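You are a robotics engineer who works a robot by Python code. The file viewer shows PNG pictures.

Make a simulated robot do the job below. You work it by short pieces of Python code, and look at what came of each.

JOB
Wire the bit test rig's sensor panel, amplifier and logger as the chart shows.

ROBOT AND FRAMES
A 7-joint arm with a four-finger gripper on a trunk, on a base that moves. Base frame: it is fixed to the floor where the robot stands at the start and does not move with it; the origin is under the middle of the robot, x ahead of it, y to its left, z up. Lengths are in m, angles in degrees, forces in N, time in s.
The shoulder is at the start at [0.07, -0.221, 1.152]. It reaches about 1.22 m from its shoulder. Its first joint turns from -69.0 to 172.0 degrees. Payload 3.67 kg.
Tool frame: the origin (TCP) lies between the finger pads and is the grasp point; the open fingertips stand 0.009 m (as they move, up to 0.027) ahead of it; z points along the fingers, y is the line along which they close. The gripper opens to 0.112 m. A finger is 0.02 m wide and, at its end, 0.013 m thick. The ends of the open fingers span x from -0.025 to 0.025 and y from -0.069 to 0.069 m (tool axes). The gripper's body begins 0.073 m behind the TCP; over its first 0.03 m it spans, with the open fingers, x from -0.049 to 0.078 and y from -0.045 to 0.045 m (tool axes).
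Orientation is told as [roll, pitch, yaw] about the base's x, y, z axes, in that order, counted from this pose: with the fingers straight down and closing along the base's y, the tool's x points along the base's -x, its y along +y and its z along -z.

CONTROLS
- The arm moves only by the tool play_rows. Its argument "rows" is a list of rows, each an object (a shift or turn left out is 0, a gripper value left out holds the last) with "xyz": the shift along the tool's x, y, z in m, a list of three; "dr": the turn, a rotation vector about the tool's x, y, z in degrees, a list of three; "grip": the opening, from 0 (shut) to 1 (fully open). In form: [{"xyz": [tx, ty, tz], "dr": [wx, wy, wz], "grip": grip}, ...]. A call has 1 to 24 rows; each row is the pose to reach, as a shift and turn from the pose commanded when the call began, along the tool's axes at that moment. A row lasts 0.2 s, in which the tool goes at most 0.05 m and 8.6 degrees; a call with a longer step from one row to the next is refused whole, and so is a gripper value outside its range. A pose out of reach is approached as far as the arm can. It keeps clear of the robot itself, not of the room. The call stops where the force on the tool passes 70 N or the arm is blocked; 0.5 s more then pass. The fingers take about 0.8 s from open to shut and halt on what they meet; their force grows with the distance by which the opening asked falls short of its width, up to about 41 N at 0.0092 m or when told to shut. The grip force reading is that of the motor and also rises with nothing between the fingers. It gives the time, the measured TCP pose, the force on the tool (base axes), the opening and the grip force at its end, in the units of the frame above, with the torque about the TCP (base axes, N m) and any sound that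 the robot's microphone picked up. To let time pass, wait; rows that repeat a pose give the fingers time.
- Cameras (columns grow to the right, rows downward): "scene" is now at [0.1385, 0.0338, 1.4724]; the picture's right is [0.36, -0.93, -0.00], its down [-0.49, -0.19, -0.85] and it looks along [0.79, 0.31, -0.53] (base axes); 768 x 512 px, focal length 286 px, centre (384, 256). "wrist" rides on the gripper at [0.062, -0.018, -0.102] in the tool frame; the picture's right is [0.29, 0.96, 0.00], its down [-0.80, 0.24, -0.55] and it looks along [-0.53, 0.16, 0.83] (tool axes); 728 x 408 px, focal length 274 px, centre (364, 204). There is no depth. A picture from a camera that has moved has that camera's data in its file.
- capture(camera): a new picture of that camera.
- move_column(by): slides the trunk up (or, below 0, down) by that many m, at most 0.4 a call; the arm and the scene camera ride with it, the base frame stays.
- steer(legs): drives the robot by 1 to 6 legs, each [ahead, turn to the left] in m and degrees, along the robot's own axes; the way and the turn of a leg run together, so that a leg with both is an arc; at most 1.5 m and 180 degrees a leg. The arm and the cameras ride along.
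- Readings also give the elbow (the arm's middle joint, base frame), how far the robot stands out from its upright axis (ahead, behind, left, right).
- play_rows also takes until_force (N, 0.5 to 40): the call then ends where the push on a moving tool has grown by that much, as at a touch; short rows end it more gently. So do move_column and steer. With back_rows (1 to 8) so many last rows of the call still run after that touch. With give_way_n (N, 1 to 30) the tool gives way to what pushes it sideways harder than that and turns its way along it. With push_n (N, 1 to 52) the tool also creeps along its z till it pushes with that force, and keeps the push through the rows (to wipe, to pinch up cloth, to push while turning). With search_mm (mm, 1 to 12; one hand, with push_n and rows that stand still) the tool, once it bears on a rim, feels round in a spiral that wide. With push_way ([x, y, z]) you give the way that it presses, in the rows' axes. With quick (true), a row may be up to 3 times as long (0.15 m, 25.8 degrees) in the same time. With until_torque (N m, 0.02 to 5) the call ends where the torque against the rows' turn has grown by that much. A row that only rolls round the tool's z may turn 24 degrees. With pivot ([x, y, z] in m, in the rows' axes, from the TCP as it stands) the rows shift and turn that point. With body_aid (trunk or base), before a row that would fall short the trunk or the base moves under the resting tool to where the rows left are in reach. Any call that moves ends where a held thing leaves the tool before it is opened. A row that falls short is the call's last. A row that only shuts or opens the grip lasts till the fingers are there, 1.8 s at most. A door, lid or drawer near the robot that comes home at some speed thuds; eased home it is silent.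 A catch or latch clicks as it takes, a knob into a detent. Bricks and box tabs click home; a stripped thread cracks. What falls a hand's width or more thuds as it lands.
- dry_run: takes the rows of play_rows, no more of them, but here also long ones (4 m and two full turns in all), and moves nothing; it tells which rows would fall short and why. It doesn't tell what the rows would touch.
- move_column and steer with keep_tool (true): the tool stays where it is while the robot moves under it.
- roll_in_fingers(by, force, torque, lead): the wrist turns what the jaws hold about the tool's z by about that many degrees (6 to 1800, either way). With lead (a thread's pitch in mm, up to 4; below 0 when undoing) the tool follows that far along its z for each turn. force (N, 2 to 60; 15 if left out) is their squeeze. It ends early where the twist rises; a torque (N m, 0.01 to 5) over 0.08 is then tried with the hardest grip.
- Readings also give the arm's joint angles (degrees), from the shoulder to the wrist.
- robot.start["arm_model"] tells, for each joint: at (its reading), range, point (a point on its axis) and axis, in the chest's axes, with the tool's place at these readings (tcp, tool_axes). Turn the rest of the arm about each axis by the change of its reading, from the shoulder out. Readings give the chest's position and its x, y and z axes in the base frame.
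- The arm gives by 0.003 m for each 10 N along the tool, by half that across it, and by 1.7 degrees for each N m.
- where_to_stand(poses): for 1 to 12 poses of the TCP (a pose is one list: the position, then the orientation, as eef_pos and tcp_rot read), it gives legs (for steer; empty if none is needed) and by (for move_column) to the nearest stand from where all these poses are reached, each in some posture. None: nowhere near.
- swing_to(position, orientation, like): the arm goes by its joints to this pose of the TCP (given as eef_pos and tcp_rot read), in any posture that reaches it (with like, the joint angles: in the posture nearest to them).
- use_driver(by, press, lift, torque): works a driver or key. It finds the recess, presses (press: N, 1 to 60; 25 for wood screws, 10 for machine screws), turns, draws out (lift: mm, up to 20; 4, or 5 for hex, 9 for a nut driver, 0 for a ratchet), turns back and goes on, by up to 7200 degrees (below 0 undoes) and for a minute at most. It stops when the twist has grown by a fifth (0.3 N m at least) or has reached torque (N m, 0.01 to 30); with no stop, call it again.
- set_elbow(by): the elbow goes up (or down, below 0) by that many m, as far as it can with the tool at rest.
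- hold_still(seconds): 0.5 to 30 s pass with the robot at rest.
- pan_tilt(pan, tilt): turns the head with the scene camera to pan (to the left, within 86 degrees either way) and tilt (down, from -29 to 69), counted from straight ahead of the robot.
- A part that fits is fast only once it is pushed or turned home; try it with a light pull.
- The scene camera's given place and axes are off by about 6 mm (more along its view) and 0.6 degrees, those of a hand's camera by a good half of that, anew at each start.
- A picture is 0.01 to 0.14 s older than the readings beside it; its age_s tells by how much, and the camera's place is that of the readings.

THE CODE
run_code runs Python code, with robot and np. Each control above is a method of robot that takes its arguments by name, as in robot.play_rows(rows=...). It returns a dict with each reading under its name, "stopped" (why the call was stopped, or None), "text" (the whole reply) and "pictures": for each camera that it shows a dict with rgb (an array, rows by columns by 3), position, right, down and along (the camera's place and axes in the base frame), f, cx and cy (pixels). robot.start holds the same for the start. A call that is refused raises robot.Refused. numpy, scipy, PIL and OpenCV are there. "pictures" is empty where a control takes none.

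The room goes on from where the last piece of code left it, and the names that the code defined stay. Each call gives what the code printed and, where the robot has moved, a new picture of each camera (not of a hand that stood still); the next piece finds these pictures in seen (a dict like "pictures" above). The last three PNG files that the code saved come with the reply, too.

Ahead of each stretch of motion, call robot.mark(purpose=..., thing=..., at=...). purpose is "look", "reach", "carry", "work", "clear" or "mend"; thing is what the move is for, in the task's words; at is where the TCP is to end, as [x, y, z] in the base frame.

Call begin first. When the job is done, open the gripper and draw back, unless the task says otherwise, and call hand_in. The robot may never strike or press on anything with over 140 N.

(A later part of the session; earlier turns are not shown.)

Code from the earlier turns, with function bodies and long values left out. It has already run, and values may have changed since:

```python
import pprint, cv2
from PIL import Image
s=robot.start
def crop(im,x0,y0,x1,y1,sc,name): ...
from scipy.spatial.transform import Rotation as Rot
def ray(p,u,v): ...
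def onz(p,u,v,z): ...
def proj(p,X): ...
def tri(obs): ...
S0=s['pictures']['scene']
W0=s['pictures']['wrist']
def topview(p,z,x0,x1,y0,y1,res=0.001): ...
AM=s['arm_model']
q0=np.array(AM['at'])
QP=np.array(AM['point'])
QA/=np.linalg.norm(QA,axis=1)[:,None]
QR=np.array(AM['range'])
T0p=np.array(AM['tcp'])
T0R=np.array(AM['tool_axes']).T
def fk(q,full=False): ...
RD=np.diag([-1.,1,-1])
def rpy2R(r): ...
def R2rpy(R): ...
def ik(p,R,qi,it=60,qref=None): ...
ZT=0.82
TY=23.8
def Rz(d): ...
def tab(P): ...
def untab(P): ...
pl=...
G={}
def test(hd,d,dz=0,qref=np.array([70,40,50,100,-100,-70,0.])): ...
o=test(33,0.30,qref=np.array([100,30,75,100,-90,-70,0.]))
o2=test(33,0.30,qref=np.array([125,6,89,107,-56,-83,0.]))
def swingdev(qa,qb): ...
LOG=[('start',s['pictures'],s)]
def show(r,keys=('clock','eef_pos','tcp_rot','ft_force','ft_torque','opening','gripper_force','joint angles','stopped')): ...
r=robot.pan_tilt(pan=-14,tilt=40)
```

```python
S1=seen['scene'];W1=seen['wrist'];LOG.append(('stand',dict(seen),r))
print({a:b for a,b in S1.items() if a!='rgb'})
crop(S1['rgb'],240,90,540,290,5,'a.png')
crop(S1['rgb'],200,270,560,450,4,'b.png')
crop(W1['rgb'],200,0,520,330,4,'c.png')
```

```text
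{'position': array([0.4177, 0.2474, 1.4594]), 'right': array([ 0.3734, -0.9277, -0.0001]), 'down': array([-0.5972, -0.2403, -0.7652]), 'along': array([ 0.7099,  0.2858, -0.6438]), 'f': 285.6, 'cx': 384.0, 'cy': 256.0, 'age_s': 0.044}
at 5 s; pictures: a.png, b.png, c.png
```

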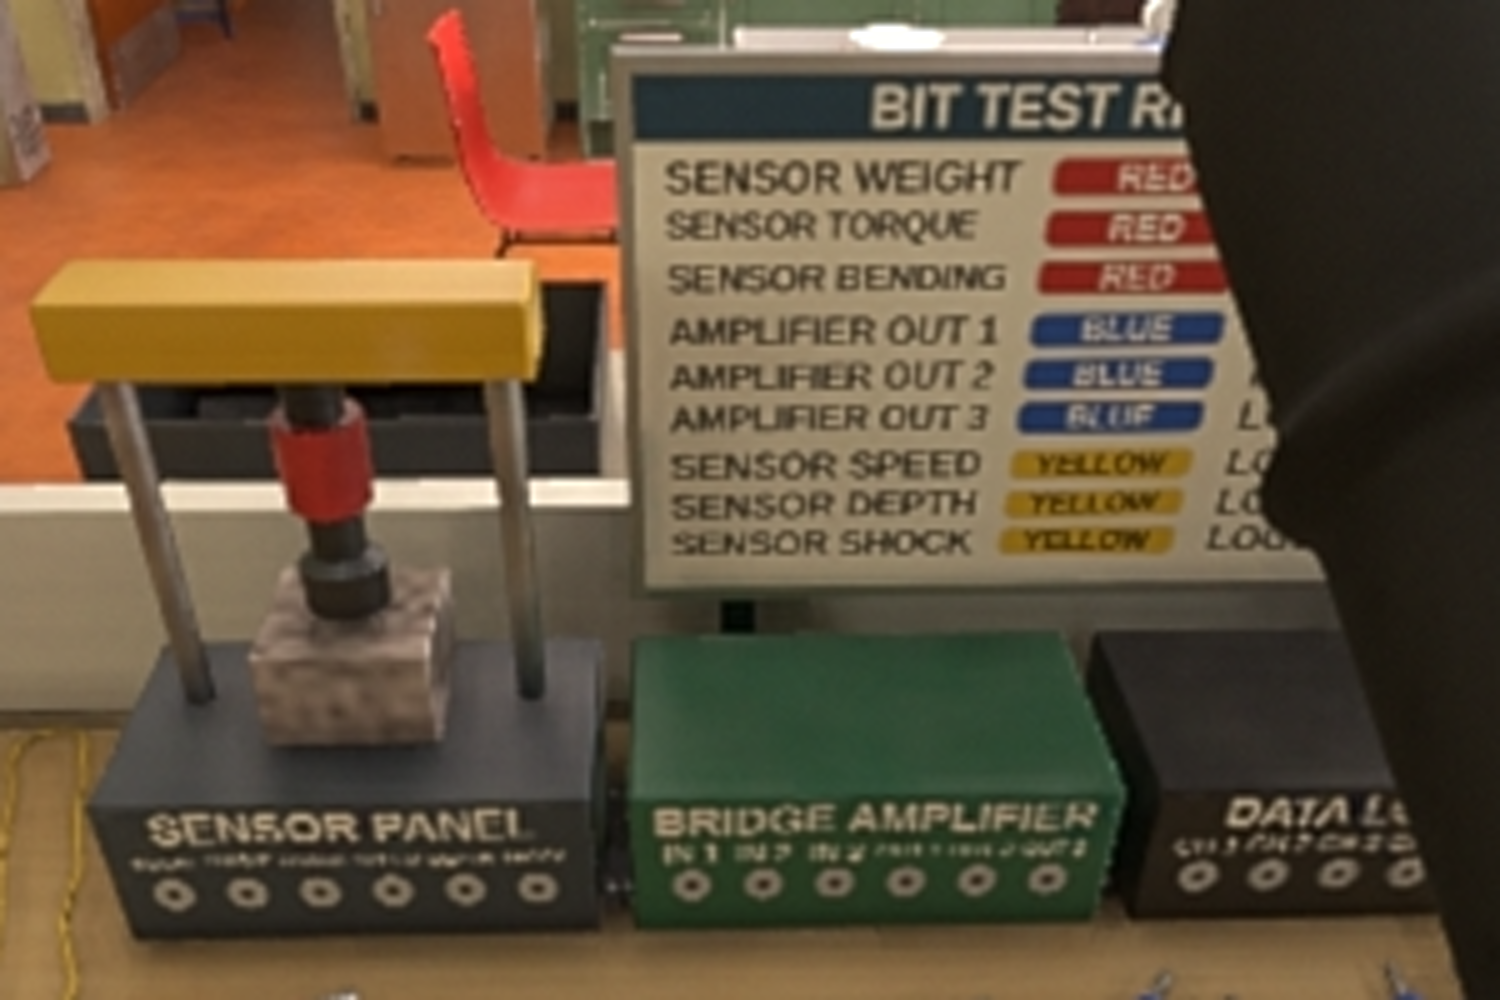

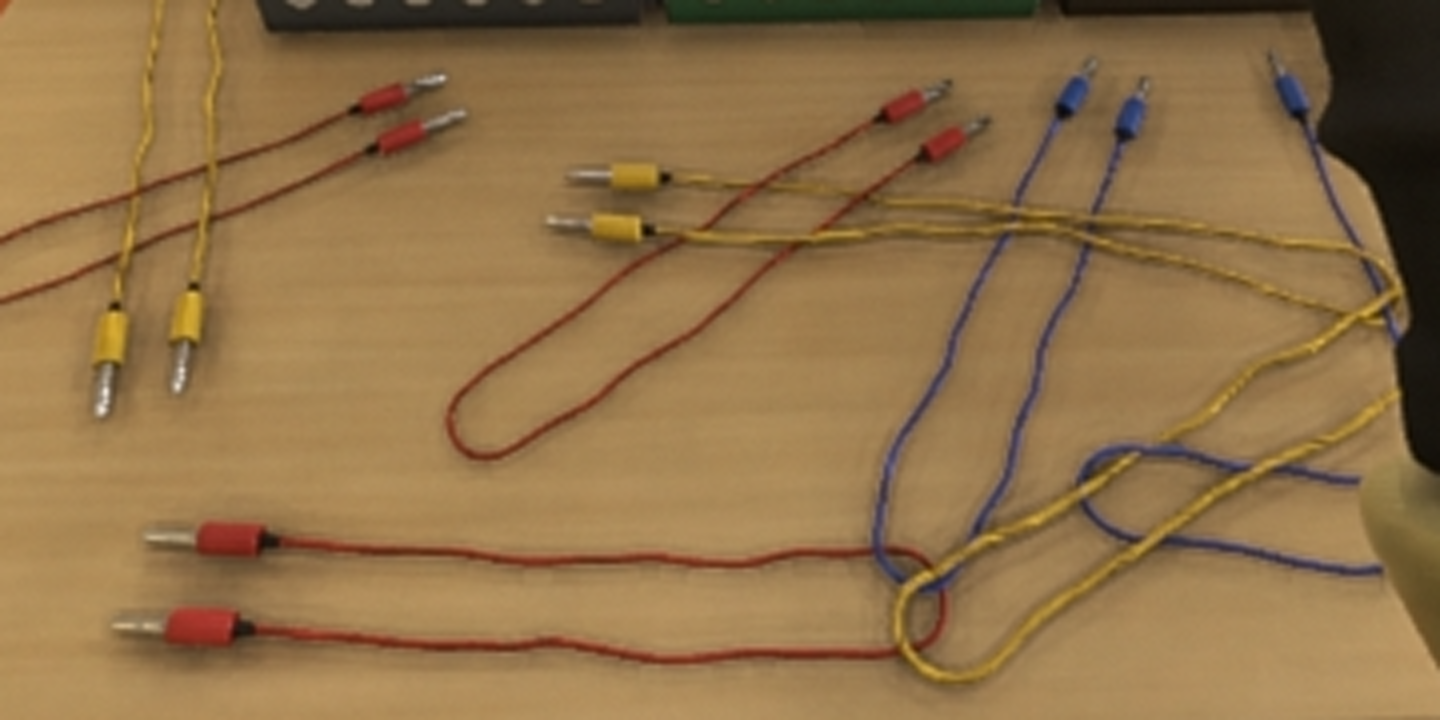

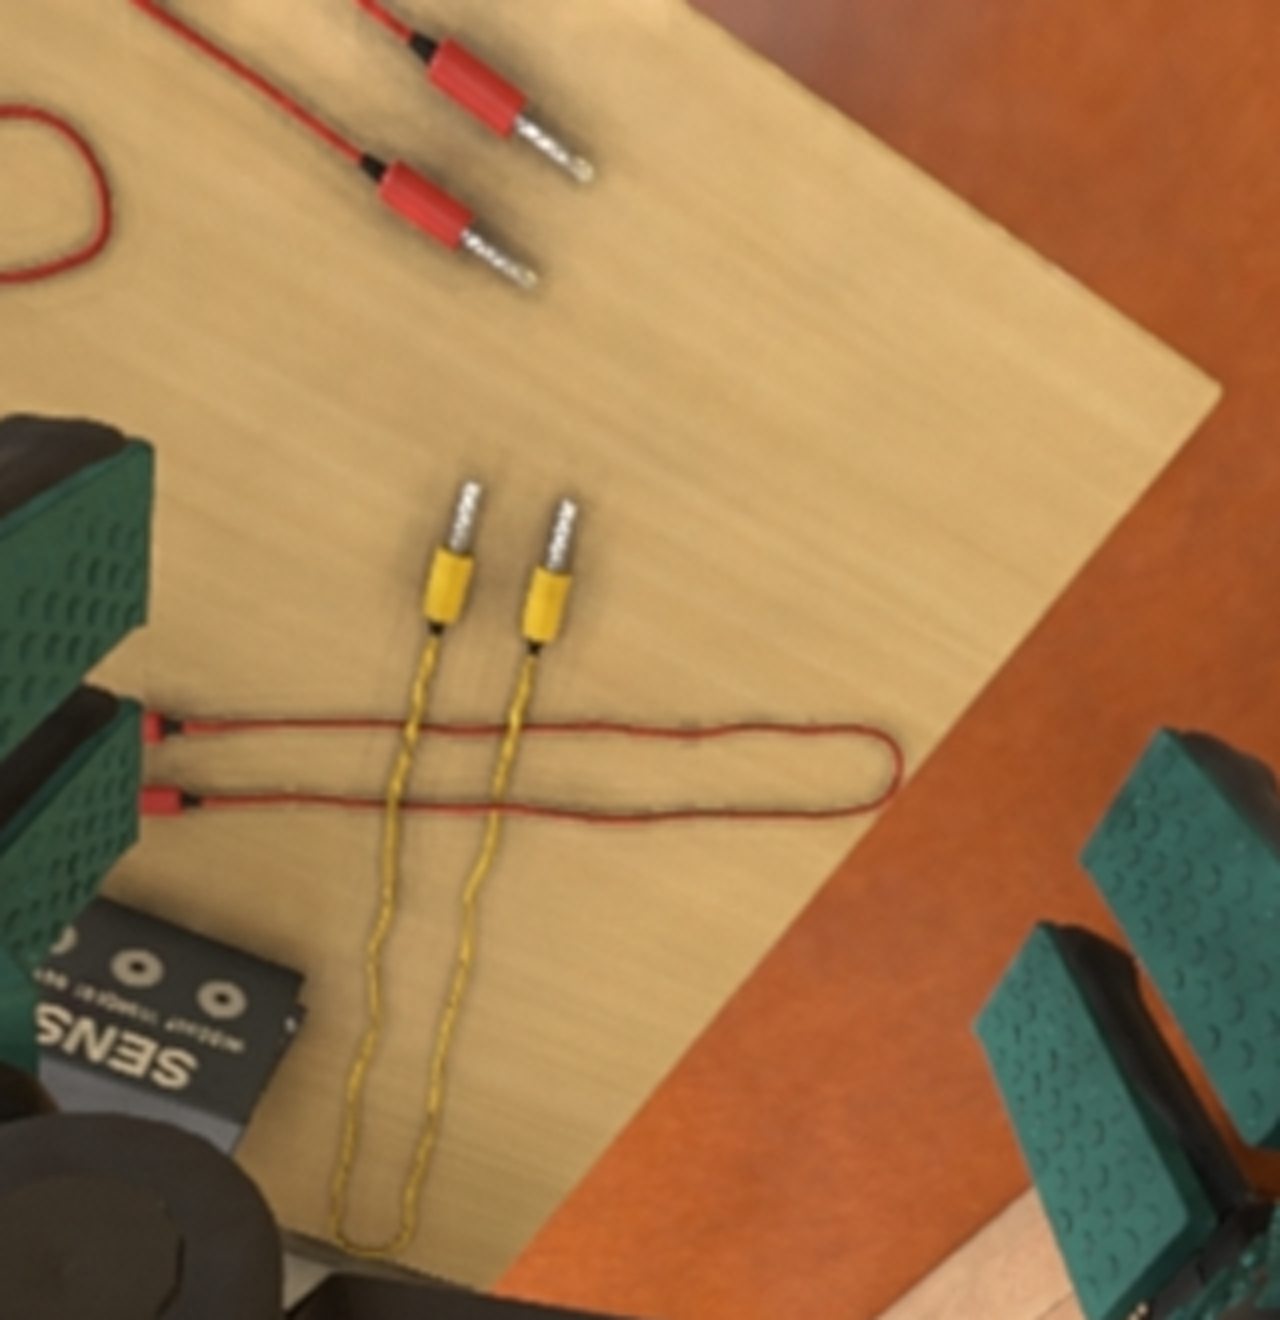

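```python
from scipy.optimize import least_squares
OBS=[]
def addobs(p,cam,x0,y0,sc,d,sig=0.4):
    for k,(X,Y) in d.items(): OBS.append((p,cam,k,x0+X/sc,y0+Y/sc,sig))
addobs(S1,'s',240,90,5,dict(zip(['S%d'%i for i in range(1,7)]+['A%d'%i for i in range(1,7)]+['L%d'%i for i in range(1,5)],[(174,894),(247,892),(320,891),(393,890),(465,888),(538,887),(691,884),(763,883),(834,882),(905,881),(976,880),(1047,878),(1197,877),(1268,875),(1338,873),(1407,872)])))
addobs(S0,'s',240,140,5,dict(zip(['S1','A3','A4','A5','A6']+['L%d'%i for i in range(1,7)],[(163,567),(660,555),(714,554),(767,552),(820,551),(934,549),(987,547),(1040,546),(1093,545),(1145,544),(1197,543)])))
addobs(W0,'w',200,150,3,dict(S6=(686,533),S5=(737,529),S4=(789,526),A1=(581,540),R1b=(964,70),Y2b=(651,356),Y2a=(638,391),R3a=(382,429),R3b=(417,454),B1a=(277,467),B1b=(228,457)))
addobs(W1,'w',200,0,4,dict(S1=(222,999),S2=(138,968),R1a=(427,205),R1b=(479,86),Y1a=(547,606),Y1b=(448,587)))
addobs(S1,'s',200,270,4,dict(R1a=(231,539),R1b=(202,627),Y1a=(111,336),Y1b=(186,316),Y2a=(635,177),Y2b=(617,227),R3a=(903,105),R3b=(942,144),B1a=(1074,96),B1b=(1131,118),B2a=(1292,97),R2a=(383,98),R2b=(401,136)))
addobs(S0,'s',160,220,3.5,dict(R1a=(340,386),R1b=(321,425),Y1a=(264,293),Y1b=(314,282),Y2a=(610,213),Y2b=(594,238),R3a=(788,178),R3b=(812,195),B1a=(901,171),B1b=(937,181),B2a=(1043,169),B2b=(1079,167)))
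def corr(p,e):
    Rc=np.stack([p['right'],p['down'],p['along']],1);U,_,Vt=np.linalg.svd(Rc);Rc=U@Vt
    R2=Rc@Rot.from_rotvec(np.radians(e[3:6])).as_matrix()
    q=dict(p);q['position']=p['position']+Rc@(np.array(e[:3])/1000);q['right'],q['down'],q['along']=R2.T
    return q
def sock(k,v):
    a,yaw,zs,pitch,bS,bA,bL=v
    b={'S':bS,'A':bA,'L':bL}[k[0]]-(int(k[1])-3.5)*pitch
    return Rz(yaw)@np.array([a,b,zs])
def issock(k): return k[0] in 'SAL' and len(k)==2
def ba(OBS,verbose=True):
    names=sorted({o[2] for o in OBS if not issock(o[2])})
    x0=np.r_[np.zeros(12),1.17,TY,0.855,0.044,0.28,-0.045,-0.37,0.829]
    for n in names:
        o=[o for o in OBS if o[2]==n][0];x0=np.r_[x0,onz(o[0],o[3],o[4],0.829)[:2]]
    def res(x):
        r=[x[0:3]/[4,4,6],x[3:6]/0.4,x[6:9]/[2,2,3],x[9:12]/0.25];cache={}
        for p,cam,k,u,v,sig in OBS:
            if id(p) not in cache: cache[id(p)]=corr(p,x[0:6] if cam=='s' else x[6:12])
            if issock(k):X=sock(k,x[12:19])
            else:i=names.index(k);X=np.r_[x[20+2*i:22+2*i],x[19]]
            r.append((proj(cache[id(p)],X)-[u,v])/sig)
        return np.concatenate(r)
    f=least_squares(res,x0,x_scale=np.r_[np.ones(12),np.ones(len(x0)-12)*0.001],loss='soft_l1')
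    sd=np.sqrt(np.diag(np.linalg.inv(f.jac.T@f.jac)))
    if verbose:
        print('scene',f.x[:6],sd[:6]);print('wrist',f.x[6:12],sd[6:12]);print('sock',f.x[12:20],sd[12:20]);print('rms',np.sqrt(np.mean(f.fun[12:]**2)),np.abs(f.fun[12:]).max())
    return f.x,{n:np.r_[f.x[20+2*i:22+2*i],f.x[19]] for i,n in enumerate(names)}
x,PP=ba(OBS)
ES=x[:6];EW=x[6:12];SV=x[12:19];TY=SV[1];ZP=x[19]
for n in PP:print(n,tab(PP[n]))
def ona(p,u,v,a):
    o,d=ray(p,u,v);o=tab(o);d=tab(d);return o+d*(a-o[0])/d[0]
c=corr(S1,ES)
for X,Y in [(632,797),(1128,790),(636,925),(1095,917),(88,803),(136,937),(598,930)]:print(ona(c,240+X/5,90+Y/5,SV[0]))
w=corr(W1,EW)
for X,Y in [(365,160),(385,174),(468,232),(537,283),(398,163),(377,190),(415,40),(436,55),(523,117),(594,177)]:print(tab(onz(w,200+X/4,Y/4,ZP)))
```

```text
scene [-2.0269 -4.59    4.2475 -0.583   1.1044  0.3509] [2.6502 3.4584 2.9992 0.1415 0.1032 0.1484]
wrist [ 1.2907 -1.5814 -2.202   0.0866  0.0844  0.2753] [1.9074 2.3374 2.9761 0.1667 0.1438 0.1203]
sock [ 1.1053 22.8055  0.887   0.0423  0.2555 -0.0459 -0.3477  0.8571] [0.003  0.2227 0.0039 0.0002 0.0038 0.0041 0.005  0.0033]
rms 4.066566062514366 27.967854491204918
B1a [ 1.0182 -0.1923  0.8571]
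B1b [ 0.9986 -0.2281  0.8571]
B2a [ 1.0142 -0.3464  0.8571]
B2b [ 1.0176 -0.3865  0.8571]
R1a [0.7368 0.3091 0.8571]
R1b [0.6963 0.3107 0.8571]
R2a [1.0302 0.2916 0.8571]
R2b [0.9956 0.2727 0.8571]
R3a [ 1.0102 -0.0716  0.8571]
R3b [ 0.9804 -0.0921  0.8571]
Y1a [0.8506 0.412  0.8571]
Y1b [0.863  0.3725 0.8571]
Y2a [0.9571 0.1134 0.8571]
Y2b [0.9185 0.1238 0.8571]
[1.1053 0.0923 0.9544]
[ 1.1053 -0.1874  0.9539]
[1.1053 0.0931 0.8545]
[ 1.1053 -0.1866  0.8541]
[1.1053 0.3916 0.9561]
[1.1053 0.3921 0.8521]
[1.1053 0.1162 0.8509]
[0.7352 0.2854 0.8571]
[0.7357 0.2929 0.8571]
[0.7377 0.325  0.8571]
[0.7403 0.3534 0.8571]
[0.7304 0.2955 0.8571]
[0.7415 0.2923 0.8571]
[0.6956 0.2871 0.8571]
[0.6959 0.2946 0.8571]
[0.6972 0.3268 0.8571]
[0.7008 0.3557 0.8571]
at 5 s; pictures: none, as the robot has not moved
```

```python
OBS=[(o[0],o[1],{'R3a':'R3b','R3b':'R3a'}.get(o[2],o[2]) if o[0] is W0 else o[2])+o[3:] for o in OBS]
x,PP=ba(OBS)
ES=x[:6];EW=x[6:12];SV=x[12:19];TY=SV[1];ZP=x[19]
for n in PP:print(n,tab(PP[n]))
for p,cam,k,u,v,sig in OBS:
    X=sock(k,SV) if issock(k) else PP[k]
    e=proj(corr(p,ES if cam=='s' else EW),X)-[u,v]
    if np.abs(e).max()>0.6:print(cam,k,e)
c=corr(S1,ES)
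for X,Y in [(632,797),(1128,790),(636,925),(1095,917),(88,803),(136,937),(598,930)]:print(ona(c,240+X/5,90+Y/5,SV[0]))
w=corr(W1,EW)
for X,Y in [(365,160),(385,174),(468,232),(537,283),(398,163),(377,190),(415,40),(436,55),(523,117),(594,177)]:print(tab(onz(w,200+X/4,Y/4,ZP)))
```

```text
scene [-1.9573 -4.6566  3.9789 -0.587   1.1056  0.3468] [2.6514 3.4547 2.9364 0.1395 0.1018 0.1452]
wrist [ 1.3713 -1.5838 -2.165   0.0934  0.0802  0.279 ] [1.9    2.3388 2.949  0.1654 0.1418 0.1191]
sock [ 1.1053 22.8178  0.8869  0.0423  0.2552 -0.0463 -0.3482  0.857 ] [0.003  0.217  0.0039 0.0002 0.0037 0.0039 0.0048 0.0033]
rms 0.428940033361896 1.432845538829497
B1a [ 1.0182 -0.1926  0.857 ]
B1b [ 0.9986 -0.2284  0.857 ]
B2a [ 1.0142 -0.3469  0.857 ]
B2b [ 1.0176 -0.3869  0.857 ]
R1a [0.7368 0.309  0.857 ]
R1b [0.6963 0.3106 0.857 ]
R2a [1.0303 0.2914 0.857 ]
R2b [0.9957 0.2724 0.857 ]
R3a [ 1.0135 -0.0713  0.857 ]
R3b [ 0.9789 -0.0939  0.857 ]
Y1a [0.8506 0.4119 0.857 ]
Y1b [0.863  0.3723 0.857 ]
Y2a [0.9571 0.1132 0.857 ]
Y2b [0.9185 0.1236 0.857 ]
[1.1053 0.092  0.9544]
[ 1.1053 -0.1878  0.9538]
[1.1053 0.0928 0.8544]
[ 1.1053 -0.187   0.8541]
[1.1053 0.3914 0.9562]
[1.1053 0.3919 0.8521]
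[1.1053 0.1159 0.8508]
[0.7352 0.2852 0.857 ]
[0.7357 0.2927 0.857 ]
[0.7377 0.3249 0.857 ]
[0.7403 0.3533 0.857 ]
[0.7304 0.2954 0.857 ]
[0.7415 0.2921 0.857 ]
[0.6956 0.287  0.857 ]
[0.6959 0.2945 0.857 ]
[0.6972 0.3267 0.857 ]
[0.7008 0.3556 0.857 ]
at 5 s; pictures: none, as the robot has not moved
```

```python
CH=np.array(r['chest position']);CA=np.array(r['chest axes']).T
def pose_t(a,b,z,yaw,tilt=0):
    return untab([a,b,z]),Rz(yaw+TY)@Rot.from_euler('y',-tilt,degrees=True).as_matrix()@RD
def ikw(p,R,qi,qref=None): return ik(CA.T@(p-CH),CA.T@R,qi,qref=qref)
def fkw(q):
    p,R,pts,_=fk(q,True);return CH+CA@p,CA@R,CH+pts@CA.T
qc=np.array(r['joint angles'])
print(fkw(qc)[0],r['eef_pos'])
c=corr(S1,ES)
for n,(X,Y) in dict(R2a=(446,77),R2b=(467,114)).items():
    t=tab(onz(c,200+X/4,270+Y/4,ZP));d=t-tab(PP[n]);print(n,t,np.degrees(np.arctan2(d[1],d[0])),np.linalg.norm(d))
for X,Y in [(33,305),(540,305),(52,382),(70,262)]: print('beam',ona(c,240+X/5,90+Y/5,1.16))
print('post',tab(onz(c,240+200/5,90+700/5,0.955)),tab(onz(c,240+530/5,90+695/5,0.955)),'rock',tab(onz(c,240+272/5,90+742/5,0.955)),'back',tab(onz(c,240+640/5,90+637/5,0.955)))
qref=np.array([100,10,70,80,-85,-72,90.])
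for tgt in [(0.95,0.32,1.0,-40),(0.9,0.3,1.05,-30),(0.97,0.32,0.98,-55)]:
    p,R=pose_t(*tgt);q,e1,e2=ikw(p,R,qref,qref);print(np.round(q),e1,e2,swingdev(qc,q)[0])
    for t in np.linspace(0,1,9):
        pp,RR,pts=fkw(qc+(q-qc)*t);print('  ',tab(pp),tab(RR[:,2]),tab(pts[5]),tab(pts[3]))
```

```text
[0.5194 0.6439 1.1915] [0.5201, 0.6437, 1.1915]
R2a [1.049  0.2506 0.857 ] -65.31000222543337 0.04484619922561349
R2b [1.014  0.2307 0.857 ] -66.2829887523456 0.04554429178286708
beam [1.16   0.3625 1.2106]
beam [1.16   0.1277 1.2094]
beam [1.16   0.3646 1.1735]
beam [1.16   0.3399 1.2302]
post [1.2036 0.3541 0.955 ] [1.2042 0.1553 0.955 ] rock [1.1603 0.3022 0.955 ] back [1.2671 0.0889 0.955 ]
[108.  18.  77. 103. -75. -79. 135.] 1.3947004136484323e-16 7.819128270704891e-14 0.250346180534983
   [0.7285 0.3921 1.1915] [ 0.0003 -0.0004 -1.    ] [0.7284 0.3922 1.413 ] [ 0.8798 -0.0631  1.4512]
   [0.8046 0.487  1.203 ] [ 0.2006  0.4505 -0.87  ] [0.7601 0.3872 1.3957] [ 0.8933 -0.0737  1.4342]
   [0.8469 0.5555 1.2517] [ 0.2519  0.7874 -0.5626] [0.791  0.3811 1.3764] [ 0.9058 -0.0845  1.4166]
   [0.8425 0.5868 1.2976] [ 0.0969  0.961  -0.259 ] [0.821  0.3739 1.355 ] [ 0.9173 -0.0956  1.3985]
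   [0.8065 0.5808 1.3024] [-0.1953  0.9717 -0.1324] [0.8497 0.3655 1.3318] [ 0.9278 -0.1069  1.38  ]
   [0.7743 0.5438 1.2503] [-0.4645  0.8482 -0.2546] [0.8771 0.356  1.3067] [ 0.9373 -0.1184  1.3612]
   [0.7818 0.4835 1.1564] [-0.5476  0.6241 -0.5572] [0.903  0.3452 1.2799] [ 0.9457 -0.1301  1.342 ]
   [0.845  0.4064 1.0593] [-0.3719  0.3305 -0.8674] [0.9273 0.3332 1.2514] [ 0.9531 -0.1421  1.3226]
   [0.95 0.32 1.  ] [ 0.  0. -1.] [0.9499 0.32   1.2215] [ 0.9593 -0.1542  1.303 ]
[112.  20.  80. 110. -71. -81. 130.] 7.731808680624463e-16 2.2021491440391035e-13 0.23710770397744874
   [0.7285 0.3921 1.1915] [ 0.0003 -0.0004 -1.    ] [0.7284 0.3922 1.413 ] [ 0.8798 -0.0631  1.4512]
   [0.7962 0.484  1.2071] [ 0.1944  0.4565 -0.8682] [0.7531 0.3829 1.3994] [ 0.8914 -0.0765  1.4377]
   [0.8278 0.5498 1.2612] [ 0.2289  0.7984 -0.5569] [0.7771 0.373  1.3845] [ 0.9021 -0.0901  1.4238]
   [0.812  0.5765 1.3129] [ 0.053   0.9666 -0.2506] [0.8002 0.3624 1.3684] [ 0.912  -0.1039  1.4095]
   [0.766  0.5636 1.3234] [-0.2546  0.9589 -0.125 ] [0.8223 0.3512 1.3512] [ 0.9211 -0.1178  1.3948]
   [0.727  0.5193 1.2771] [-0.5262  0.8124 -0.2512] [0.8435 0.3394 1.3328] [ 0.9292 -0.1319  1.3798]
   [0.7313 0.4547 1.1898] [-0.5969  0.5771 -0.5573] [0.8635 0.3269 1.3133] [ 0.9365 -0.1461  1.3645]
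   [0.7942 0.3794 1.1005] [-0.3981  0.2962 -0.8682] [0.8823 0.3137 1.2928] [ 0.9428 -0.1604  1.349 ]
   [0.9  0.3  1.05] [ 0.  0. -1.] [0.8999 0.3    1.2715] [ 0.9482 -0.1748  1.3333]
[107.  18.  76. 101. -76. -78. 148.] 1.4946834900704541e-16 4.611741985795379e-14 0.2553690194323994
   [0.7285 0.3921 1.1915] [ 0.0003 -0.0004 -1.    ] [0.7284 0.3922 1.413 ] [ 0.8798 -0.0631  1.4512]
   [0.8082 0.4874 1.2016] [ 0.203   0.4481 -0.8707] [0.7632 0.3881 1.3944] [ 0.8941 -0.0734  1.4328]
   [0.855  0.5561 1.2483] [ 0.2615  0.7827 -0.5648] [0.797  0.3827 1.3734] [ 0.9073 -0.084   1.4138]
   [0.8554 0.5882 1.292 ] [ 0.1155  0.9581 -0.2621] [0.8298 0.376  1.3501] [ 0.9195 -0.0948  1.3943]
   [0.8237 0.5839 1.2945] [-0.1698  0.9762 -0.135 ] [0.8613 0.3677 1.3244] [ 0.9305 -0.1059  1.3743]
   [0.7943 0.549  1.2399] [-0.4374  0.8621 -0.2556] [0.8912 0.358  1.2966] [ 0.9404 -0.1173  1.3539]
   [0.803  0.4893 1.1433] [-0.5255  0.6431 -0.5569] [0.9194 0.3469 1.2667] [ 0.9491 -0.1289  1.3331]
   [0.866  0.4105 1.0429] [-0.3599  0.3446 -0.867 ] [0.9457 0.3342 1.235 ] [ 0.9566 -0.1407  1.3121]
   [0.97 0.32 0.98] [ 0.  0. -1.] [0.9699 0.32   1.2015] [ 0.9628 -0.1528  1.291 ]
at 5 s; pictures: none, as the robot has not moved
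```

```python
p,R=pose_t(0.96,0.33,1.0,-40);q,e1,e2=ikw(p,R,qref,qref)
robot.mark(purpose='reach',thing='red lead, first plug',at=list(p))
try:
    r=robot.swing_to(position=[float(v) for v in p],orientation=[float(v) for v in R2rpy(R)],like=[float(v) for v in q])
    print(r['text'])
except robot.Refused as e:
    print('refused',e)
```

```text
clock: 11.9
eef_pos: [0.7565, 0.6766, 1.0]
tcp_rot: [0.0, 0.0, -17.3]
ft_force: [0.0, 0.3, -0.4]
ft_torque: [0.0, 0.03, -0.02]
opening: 0.1118
gripper_force: 0.1
joint angles: [112.5, 15.3, 71.6, 101.2, -70.3, -74.7, 132.8]
elbow: [0.9269, 0.2446, 1.3348]
trunk travel left (down, up): [-0.6, 0.24]
robot x, y, heading: [0.2955, 0.1821, 35.9]
stands out: [0.739, 0.28, 0.3, 0.403]
chest position: [0.2936, 0.1851, 1.1516]
chest axes: [[0.8099, 0.5865, -0.0002], [-0.5865, 0.8099, 0.0], [0.0002, 0.0001, 1.0]]
head pan, tilt: [-14.0, 40.1]
at 12 s; pictures: scene, wrist
```

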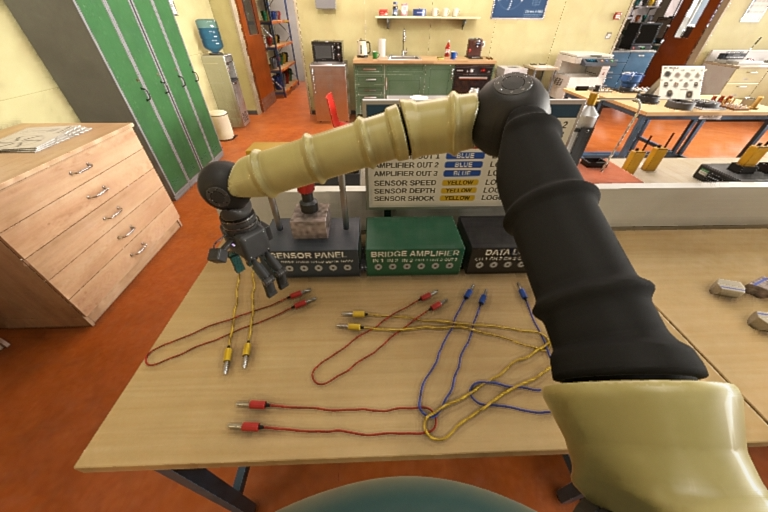

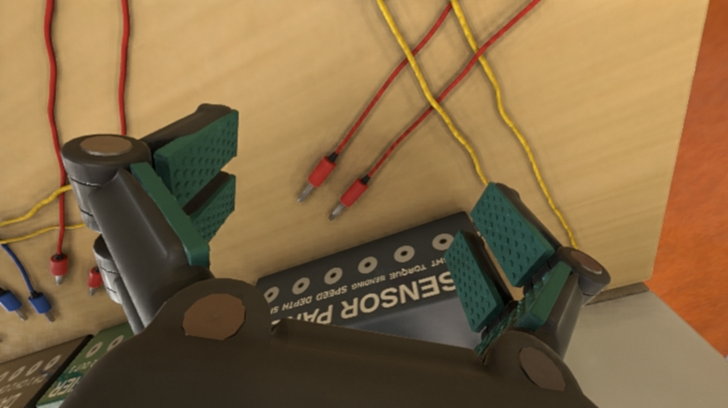

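```python
W2=seen['wrist'];S2=seen['scene'];LOG.append(('hover1',dict(seen),r))
crop(W2['rgb'],270,130,400,240,10,'a.png')
crop(W2['rgb'],250,200,490,345,6,'b.png')
def panelview(p,b0,b1,z0=0.84,z1=0.96,res=0.00025,a=None):
    a=SV[0] if a is None else a
    bs=np.arange(b1,b0,-res);zs=np.arange(z1,z0,-res)
    Z,B=np.meshgrid(zs,bs,indexing='ij')
    P=np.stack([np.full_like(Z,a),B,Z],-1)@Rz(TY).T
    uv=proj(p,P).astype(np.float32)
    return cv2.remap(np.ascontiguousarray(p['rgb']),uv[...,0]-0.5,uv[...,1]-0.5,cv2.INTER_CUBIC),bs,zs
im,bs,zs=panelview(corr(W2,EW),0.1,0.42)
for i in range(1,7):
    X=tab(sock('S%d'%i,SV));cv2.drawMarker(im,(int((bs[0]-X[1])/0.00025),int((zs[0]-X[2])/0.00025)),(255,0,0),cv2.MARKER_CROSS,12,1)
Image.fromarray(im).save('c.png')
```

```text
at 12 s; pictures: a.png, b.png, c.png
```

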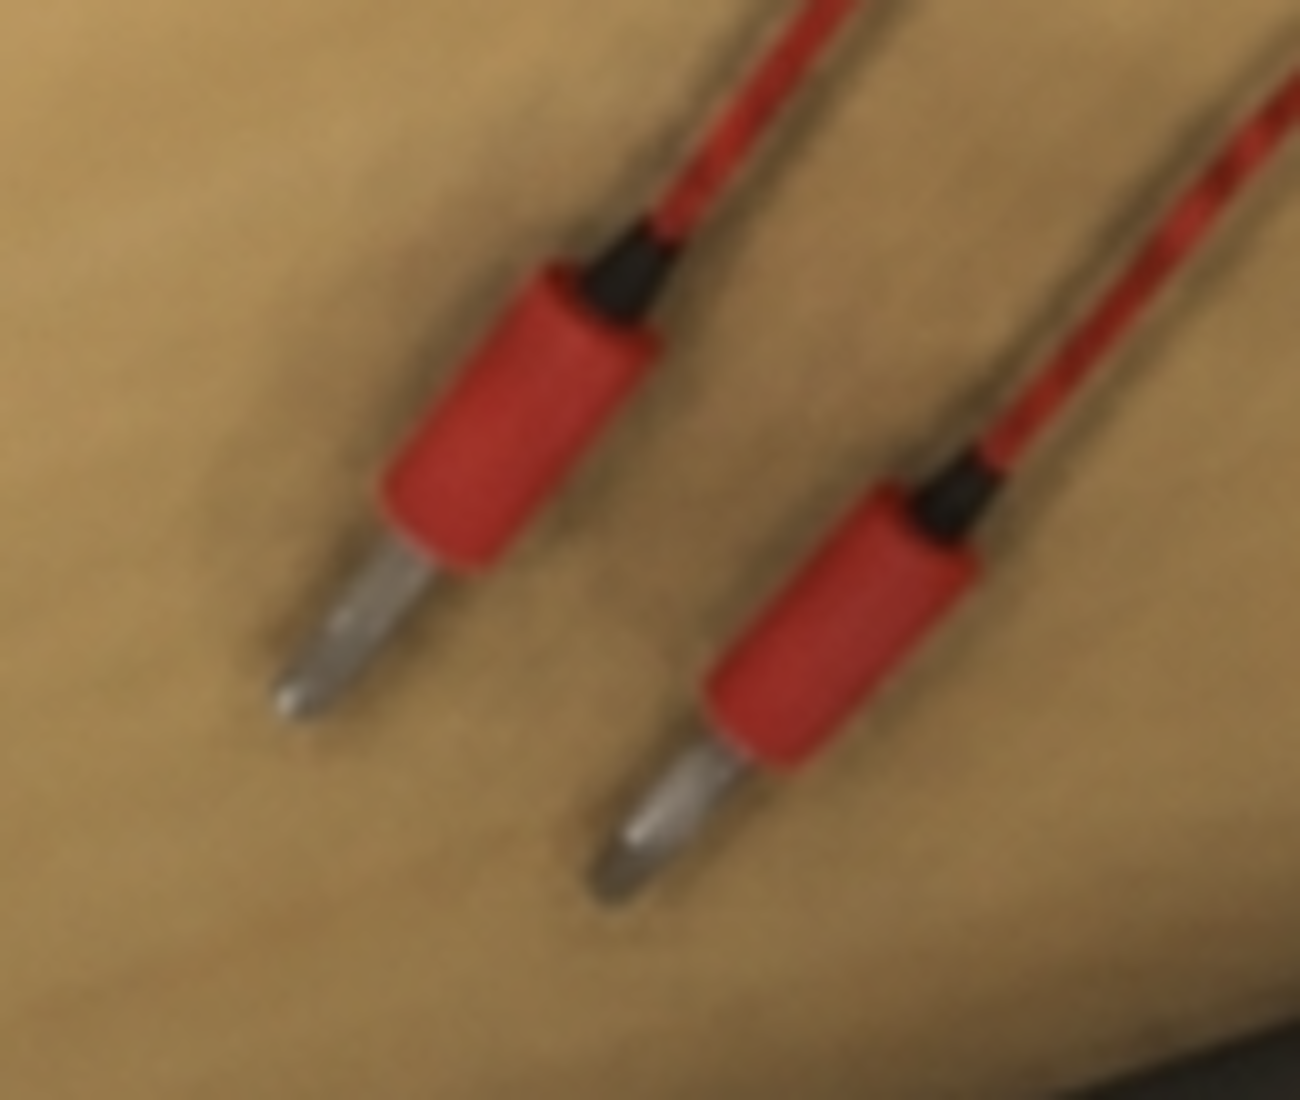

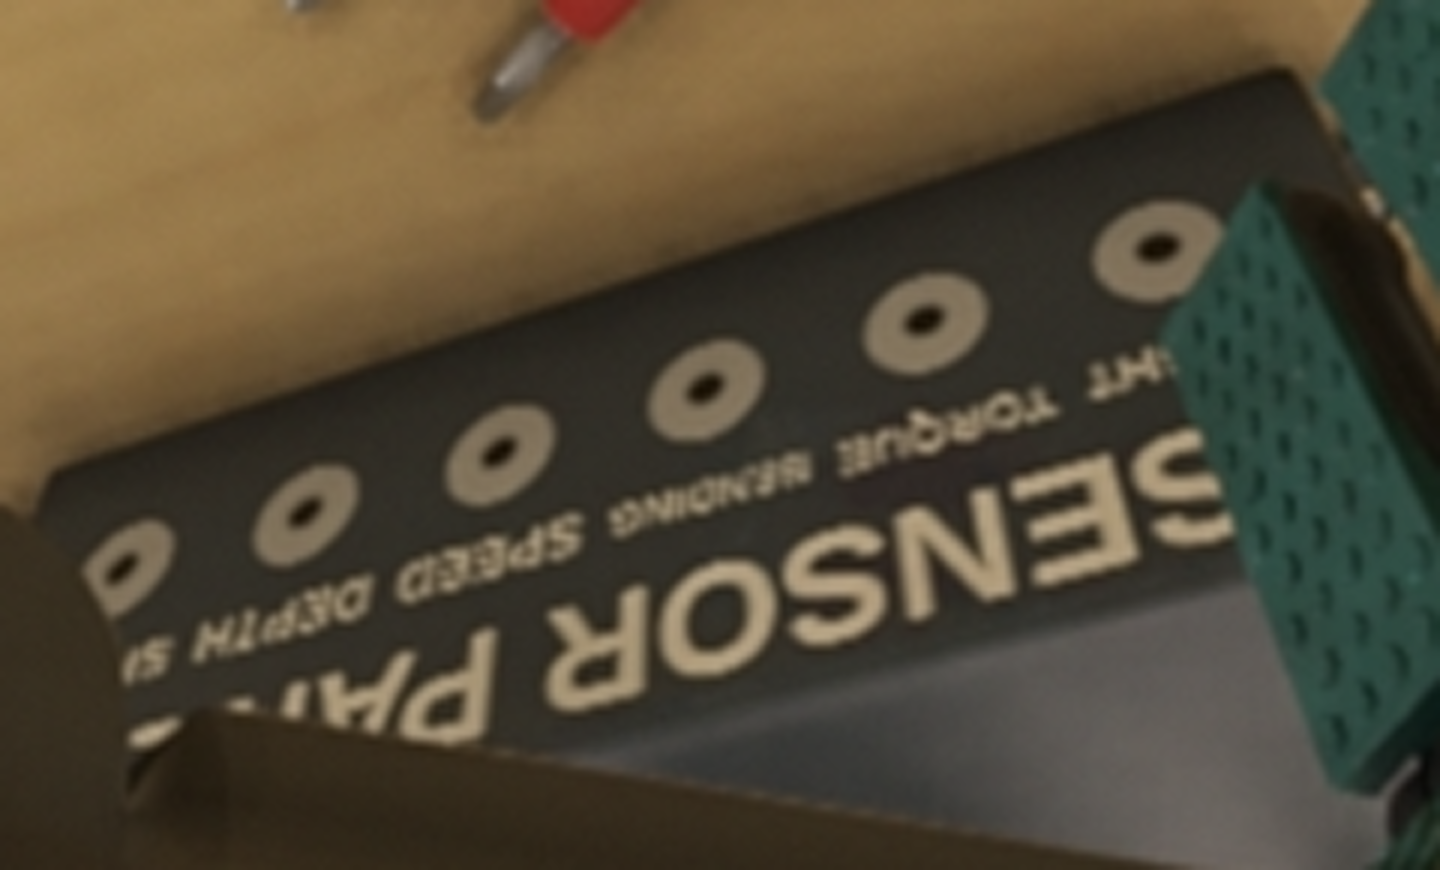

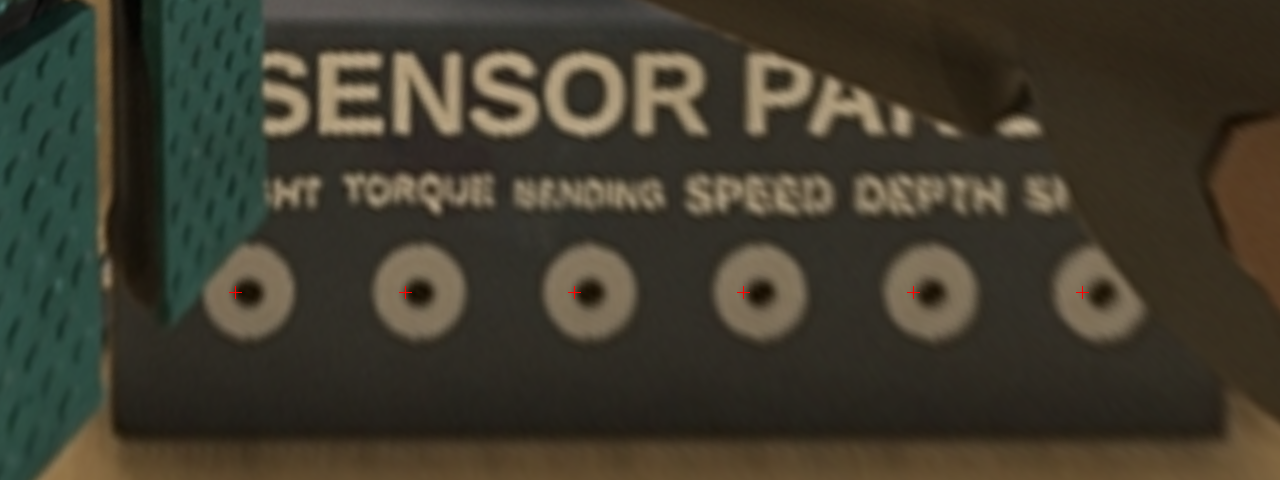

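```python
def findring(pc,k,rng=0.007,holeonly=False):
    X=tab(sock(k,SV));res=0.0002;h=0.016+rng
    im,bs,zs=panelview(pc,X[1]-h,X[1]+h,X[2]-h,X[2]+h,res)
    g=im.astype(np.float32)[...,0]
    Rr=0.0085 if holeonly else 0.0155
    n=int(Rr/res);yy,xx=np.mgrid[-n:n+1,-n:n+1];rr=np.hypot(xx,yy)*res
    t=cv2.GaussianBlur(((rr>0.0037)&(rr<0.012)).astype(np.float32),(0,0),4)
    m=(rr<Rr).astype(np.float32)
    sc=cv2.matchTemplate(g,t,cv2.TM_CCOEFF_NORMED,mask=m);sc=np.nan_to_num(sc)
    c0=sc.shape[0]//2;w=int(rng/res);sub=sc[c0-w:c0+w+1,c0-w:c0+w+1]
    i,j=np.unravel_index(sub.argmax(),sub.shape);i+=c0-w;j+=c0-w
    P=untab([SV[0],bs[j+n],zs[i+n]])
    return proj(pc,P),float(sc[i,j]),tab(P)-X
LB,RB,LPIN,RPIN,LSR=0.032,0.0075,0.028,0.0032,0.009
def colormap(im,col):
    f=im.astype(np.float32)+1;R_,G_,B_=f[...,0],f[...,1],f[...,2];S=R_+G_+B_
    if col=='R':return np.clip(((R_-G_)/S-0.11)/0.27,0,1)
    if col=='B':return np.clip(((B_-R_)/S+0.20)/0.50,0,1)
    return np.clip(((G_-B_)/S-0.19)/0.15,0,1)
def cylpts(C,d,x0,x1,r0,r1,n=24):
    u=np.cross(d,[0,0,1.]);u/=np.linalg.norm(u);v=np.cross(d,u);t=np.linspace(0,2*np.pi,n,endpoint=False)
    c=np.outer(np.cos(t),u)+np.outer(np.sin(t),v)
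    return np.vstack([C+d*x0+c*r0,C+d*x1+c*r1])
def sdf_hull(uv,X,Y):
    h=cv2.convexHull(uv.astype(np.float32),returnPoints=False)[:,0];P=uv[h];Q=np.roll(P,-1,0);e=Q-P;L=np.linalg.norm(e,axis=1);ok=L>1e-6
    P=P[ok];e=e[ok]/L[ok,None];n=np.stack([e[:,1],-e[:,0]],1)
    if ((P.mean(0)-P)*n).sum(1).mean()>0:n=-n
    return ((X[...,None]-P[:,0])*n[:,0]+(Y[...,None]-P[:,1])*n[:,1]).max(-1)
def dirv(yaw,pitch=0): return np.array([np.cos(np.radians(yaw))*np.cos(np.radians(pitch)),np.sin(np.radians(yaw))*np.cos(np.radians(pitch)),np.sin(np.radians(pitch))])
def fitplug(pc,col,C0,yaw0,free=(),name=None,search=0.006):
    # C0 world centre of the body, yaw0 in the table frame
    uv=proj(pc,cylpts(C0,dirv(yaw0+TY),-LB/2-0.012,LB/2+0.012,0.017,0.017));H,W=pc['rgb'].shape[:2]
    x0,y0=np.maximum(uv.min(0).astype(int),0);x1,y1=np.minimum(uv.max(0).astype(int)+1,[W,H])
    A=colormap(pc['rgb'][y0:y1,x0:x1],col);Y,X=np.mgrid[y0:y1,x0:x1]+0.5
    def unpack(v):
        o=dict(z=C0[2],L=LB,r=RB,pitch=0.)
        for i,k in enumerate(free):o[k]=o[k]+v[3+i]*(1 if k=='pitch' else 0.001)
        return np.array([C0[0]+v[0]/1000,C0[1]+v[1]/1000,o['z']]),dirv(yaw0+v[2]+TY,o['pitch']),o
    def res(v,bl=0.55):
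        C,d,o=unpack(v)
        sb=sdf_hull(proj(pc,cylpts(C,d,-o['L']/2,o['L']/2,o['r'],o['r'])),X,Y)
        ss=sdf_hull(proj(pc,cylpts(C,d,-o['L']/2-LSR,-o['L']/2,0.002,0.004)),X,Y)
        m=1/(1+np.exp(np.clip(sb/bl,-30,30)))
        w=1/(1+np.exp(np.clip(-(ss-1.0)/0.5,-30,30)))
        if (pc['position']-C)@d>0: w=np.maximum(w,m)
        return ((m-A)*w).ravel()
    best=None
    for dx in np.arange(-search,search+1e-6,0.003):
        for dy in np.arange(-search,search+1e-6,0.003):
            v=np.r_[dx*1000,dy*1000,0,np.zeros(len(free))];c=(res(v,1.0)**2).sum()
            if best is None or c<best[0]:best=(c,v)
    f=least_squares(lambda v:res(v+1000-1000),best[1]+0.01,diff_step=None,x_scale=1.0,loss='soft_l1',f_scale=0.3,jac=lambda v:np.stack([(res(v+e*0.05)-res(v-e*0.05))/0.1 for e in np.eye(len(v))],1))
    C,d,o=unpack(f.x)
    if name: drawplug(pc,C,d,name,o['L'],o['r'])
    return C,yaw0+f.x[2],o
def drawplug(pc,C,d,name,L=None,r=None,pad=0.02,extra=()):
    L=L or LB;r=r or RB
    uv=proj(pc,cylpts(C,d,-L/2-pad,L/2+LPIN+pad,pad+0.008,pad+0.008));H,W=pc['rgb'].shape[:2]
    x0,y0=np.maximum(uv.min(0).astype(int),0);x1,y1=np.minimum(uv.max(0).astype(int)+1,[W,H])
    sc=max(2,int(800/max(x1-x0,y1-y0)))
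    im=cv2.resize(np.ascontiguousarray(pc['rgb'][y0:y1,x0:x1]),None,fx=sc,fy=sc,interpolation=cv2.INTER_CUBIC)
    for a in [(-L/2,L/2,r,r),(L/2,L/2+LPIN,RPIN,RPIN)]:
        h=cv2.convexHull(((proj(pc,cylpts(C,d,*a))-[x0,y0])*sc-0.5).astype(np.float32));cv2.polylines(im,[np.round(h).astype(np.int32)],True,(0,255,255),1,cv2.LINE_AA)
    for P in extra: cv2.drawMarker(im,tuple(int(t) for t in np.round((proj(pc,P)-[x0,y0])*sc-0.5)),(255,0,255),cv2.MARKER_CROSS,14,1)
    Image.fromarray(im).save(name);print(name,'x0,y0,sc',x0,y0,sc)
w=corr(W2,EW)
for i in range(1,7):print(i,findring(w,'S%d'%i),findring(w,'S%d'%i,holeonly=True))
for n,nm in (('R2a','a.png'),('R2b','b.png')):
    C,y,o=fitplug(w,'R',PP[n],-65,free=('L','r'),name=nm);print(n,tab(C),y,o)
```

```text
1 (array([442.732 , 241.4922]), 0.9425445795059204, array([ 0.    , -0.0034,  0.    ])) (array([443.0618, 241.2475]), 0.992296040058136, array([ 0.    , -0.003 , -0.0002]))
2 (array([404.1691, 253.6119]), 0.9813177585601807, array([ 0.    , -0.0034,  0.0002])) (array([404.1226, 253.3506]), 0.9929981231689453, array([ 0.    , -0.0034, -0.0002]))
3 (array([367.5749, 264.9777]), 0.9828951954841614, array([ 0.    , -0.0038,  0.0002])) (array([367.5701, 264.7119]), 0.9907116889953613, array([ 0.    , -0.0038, -0.0002]))
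4 (array([333.3158, 275.6182]), 0.9806479215621948, array([ 0.    , -0.004 ,  0.0002])) (array([333.1915, 275.3975]), 0.9877440333366394, array([ 0.    , -0.0042, -0.0002]))
5 (array([300.9135, 285.5561]), 0.980326235294342, array([ 0.    , -0.0044,  0.    ])) (array([300.9457, 285.4202]), 0.9868162274360657, array([ 0.    , -0.0044, -0.0002]))
6 (array([270.827 , 294.6595]), 0.8418601751327515, array([ 0.    , -0.0042, -0.0004])) (array([270.7808, 294.4298]), 0.8896072506904602, array([ 0.    , -0.0044, -0.0008]))
a.png x0,y0,sc 299 147 7
R2a [1.0299 0.2906 0.857 ] -62.004314377586454 {'z': np.float64(0.8570008293448463), 'L': np.float64(0.03218982627403397), 'r': np.float64(0.007291804453315825), 'pitch': 0.0}
b.png x0,y0,sc 266 123 7
R2b [0.9951 0.2711 0.857 ] -61.75221182742421 {'z': np.float64(0.8570008293448463), 'L': np.float64(0.030994440929013996), 'r': np.float64(0.007394078950849846), 'pitch': 0.0}
at 12 s; pictures: a.png, b.png
```

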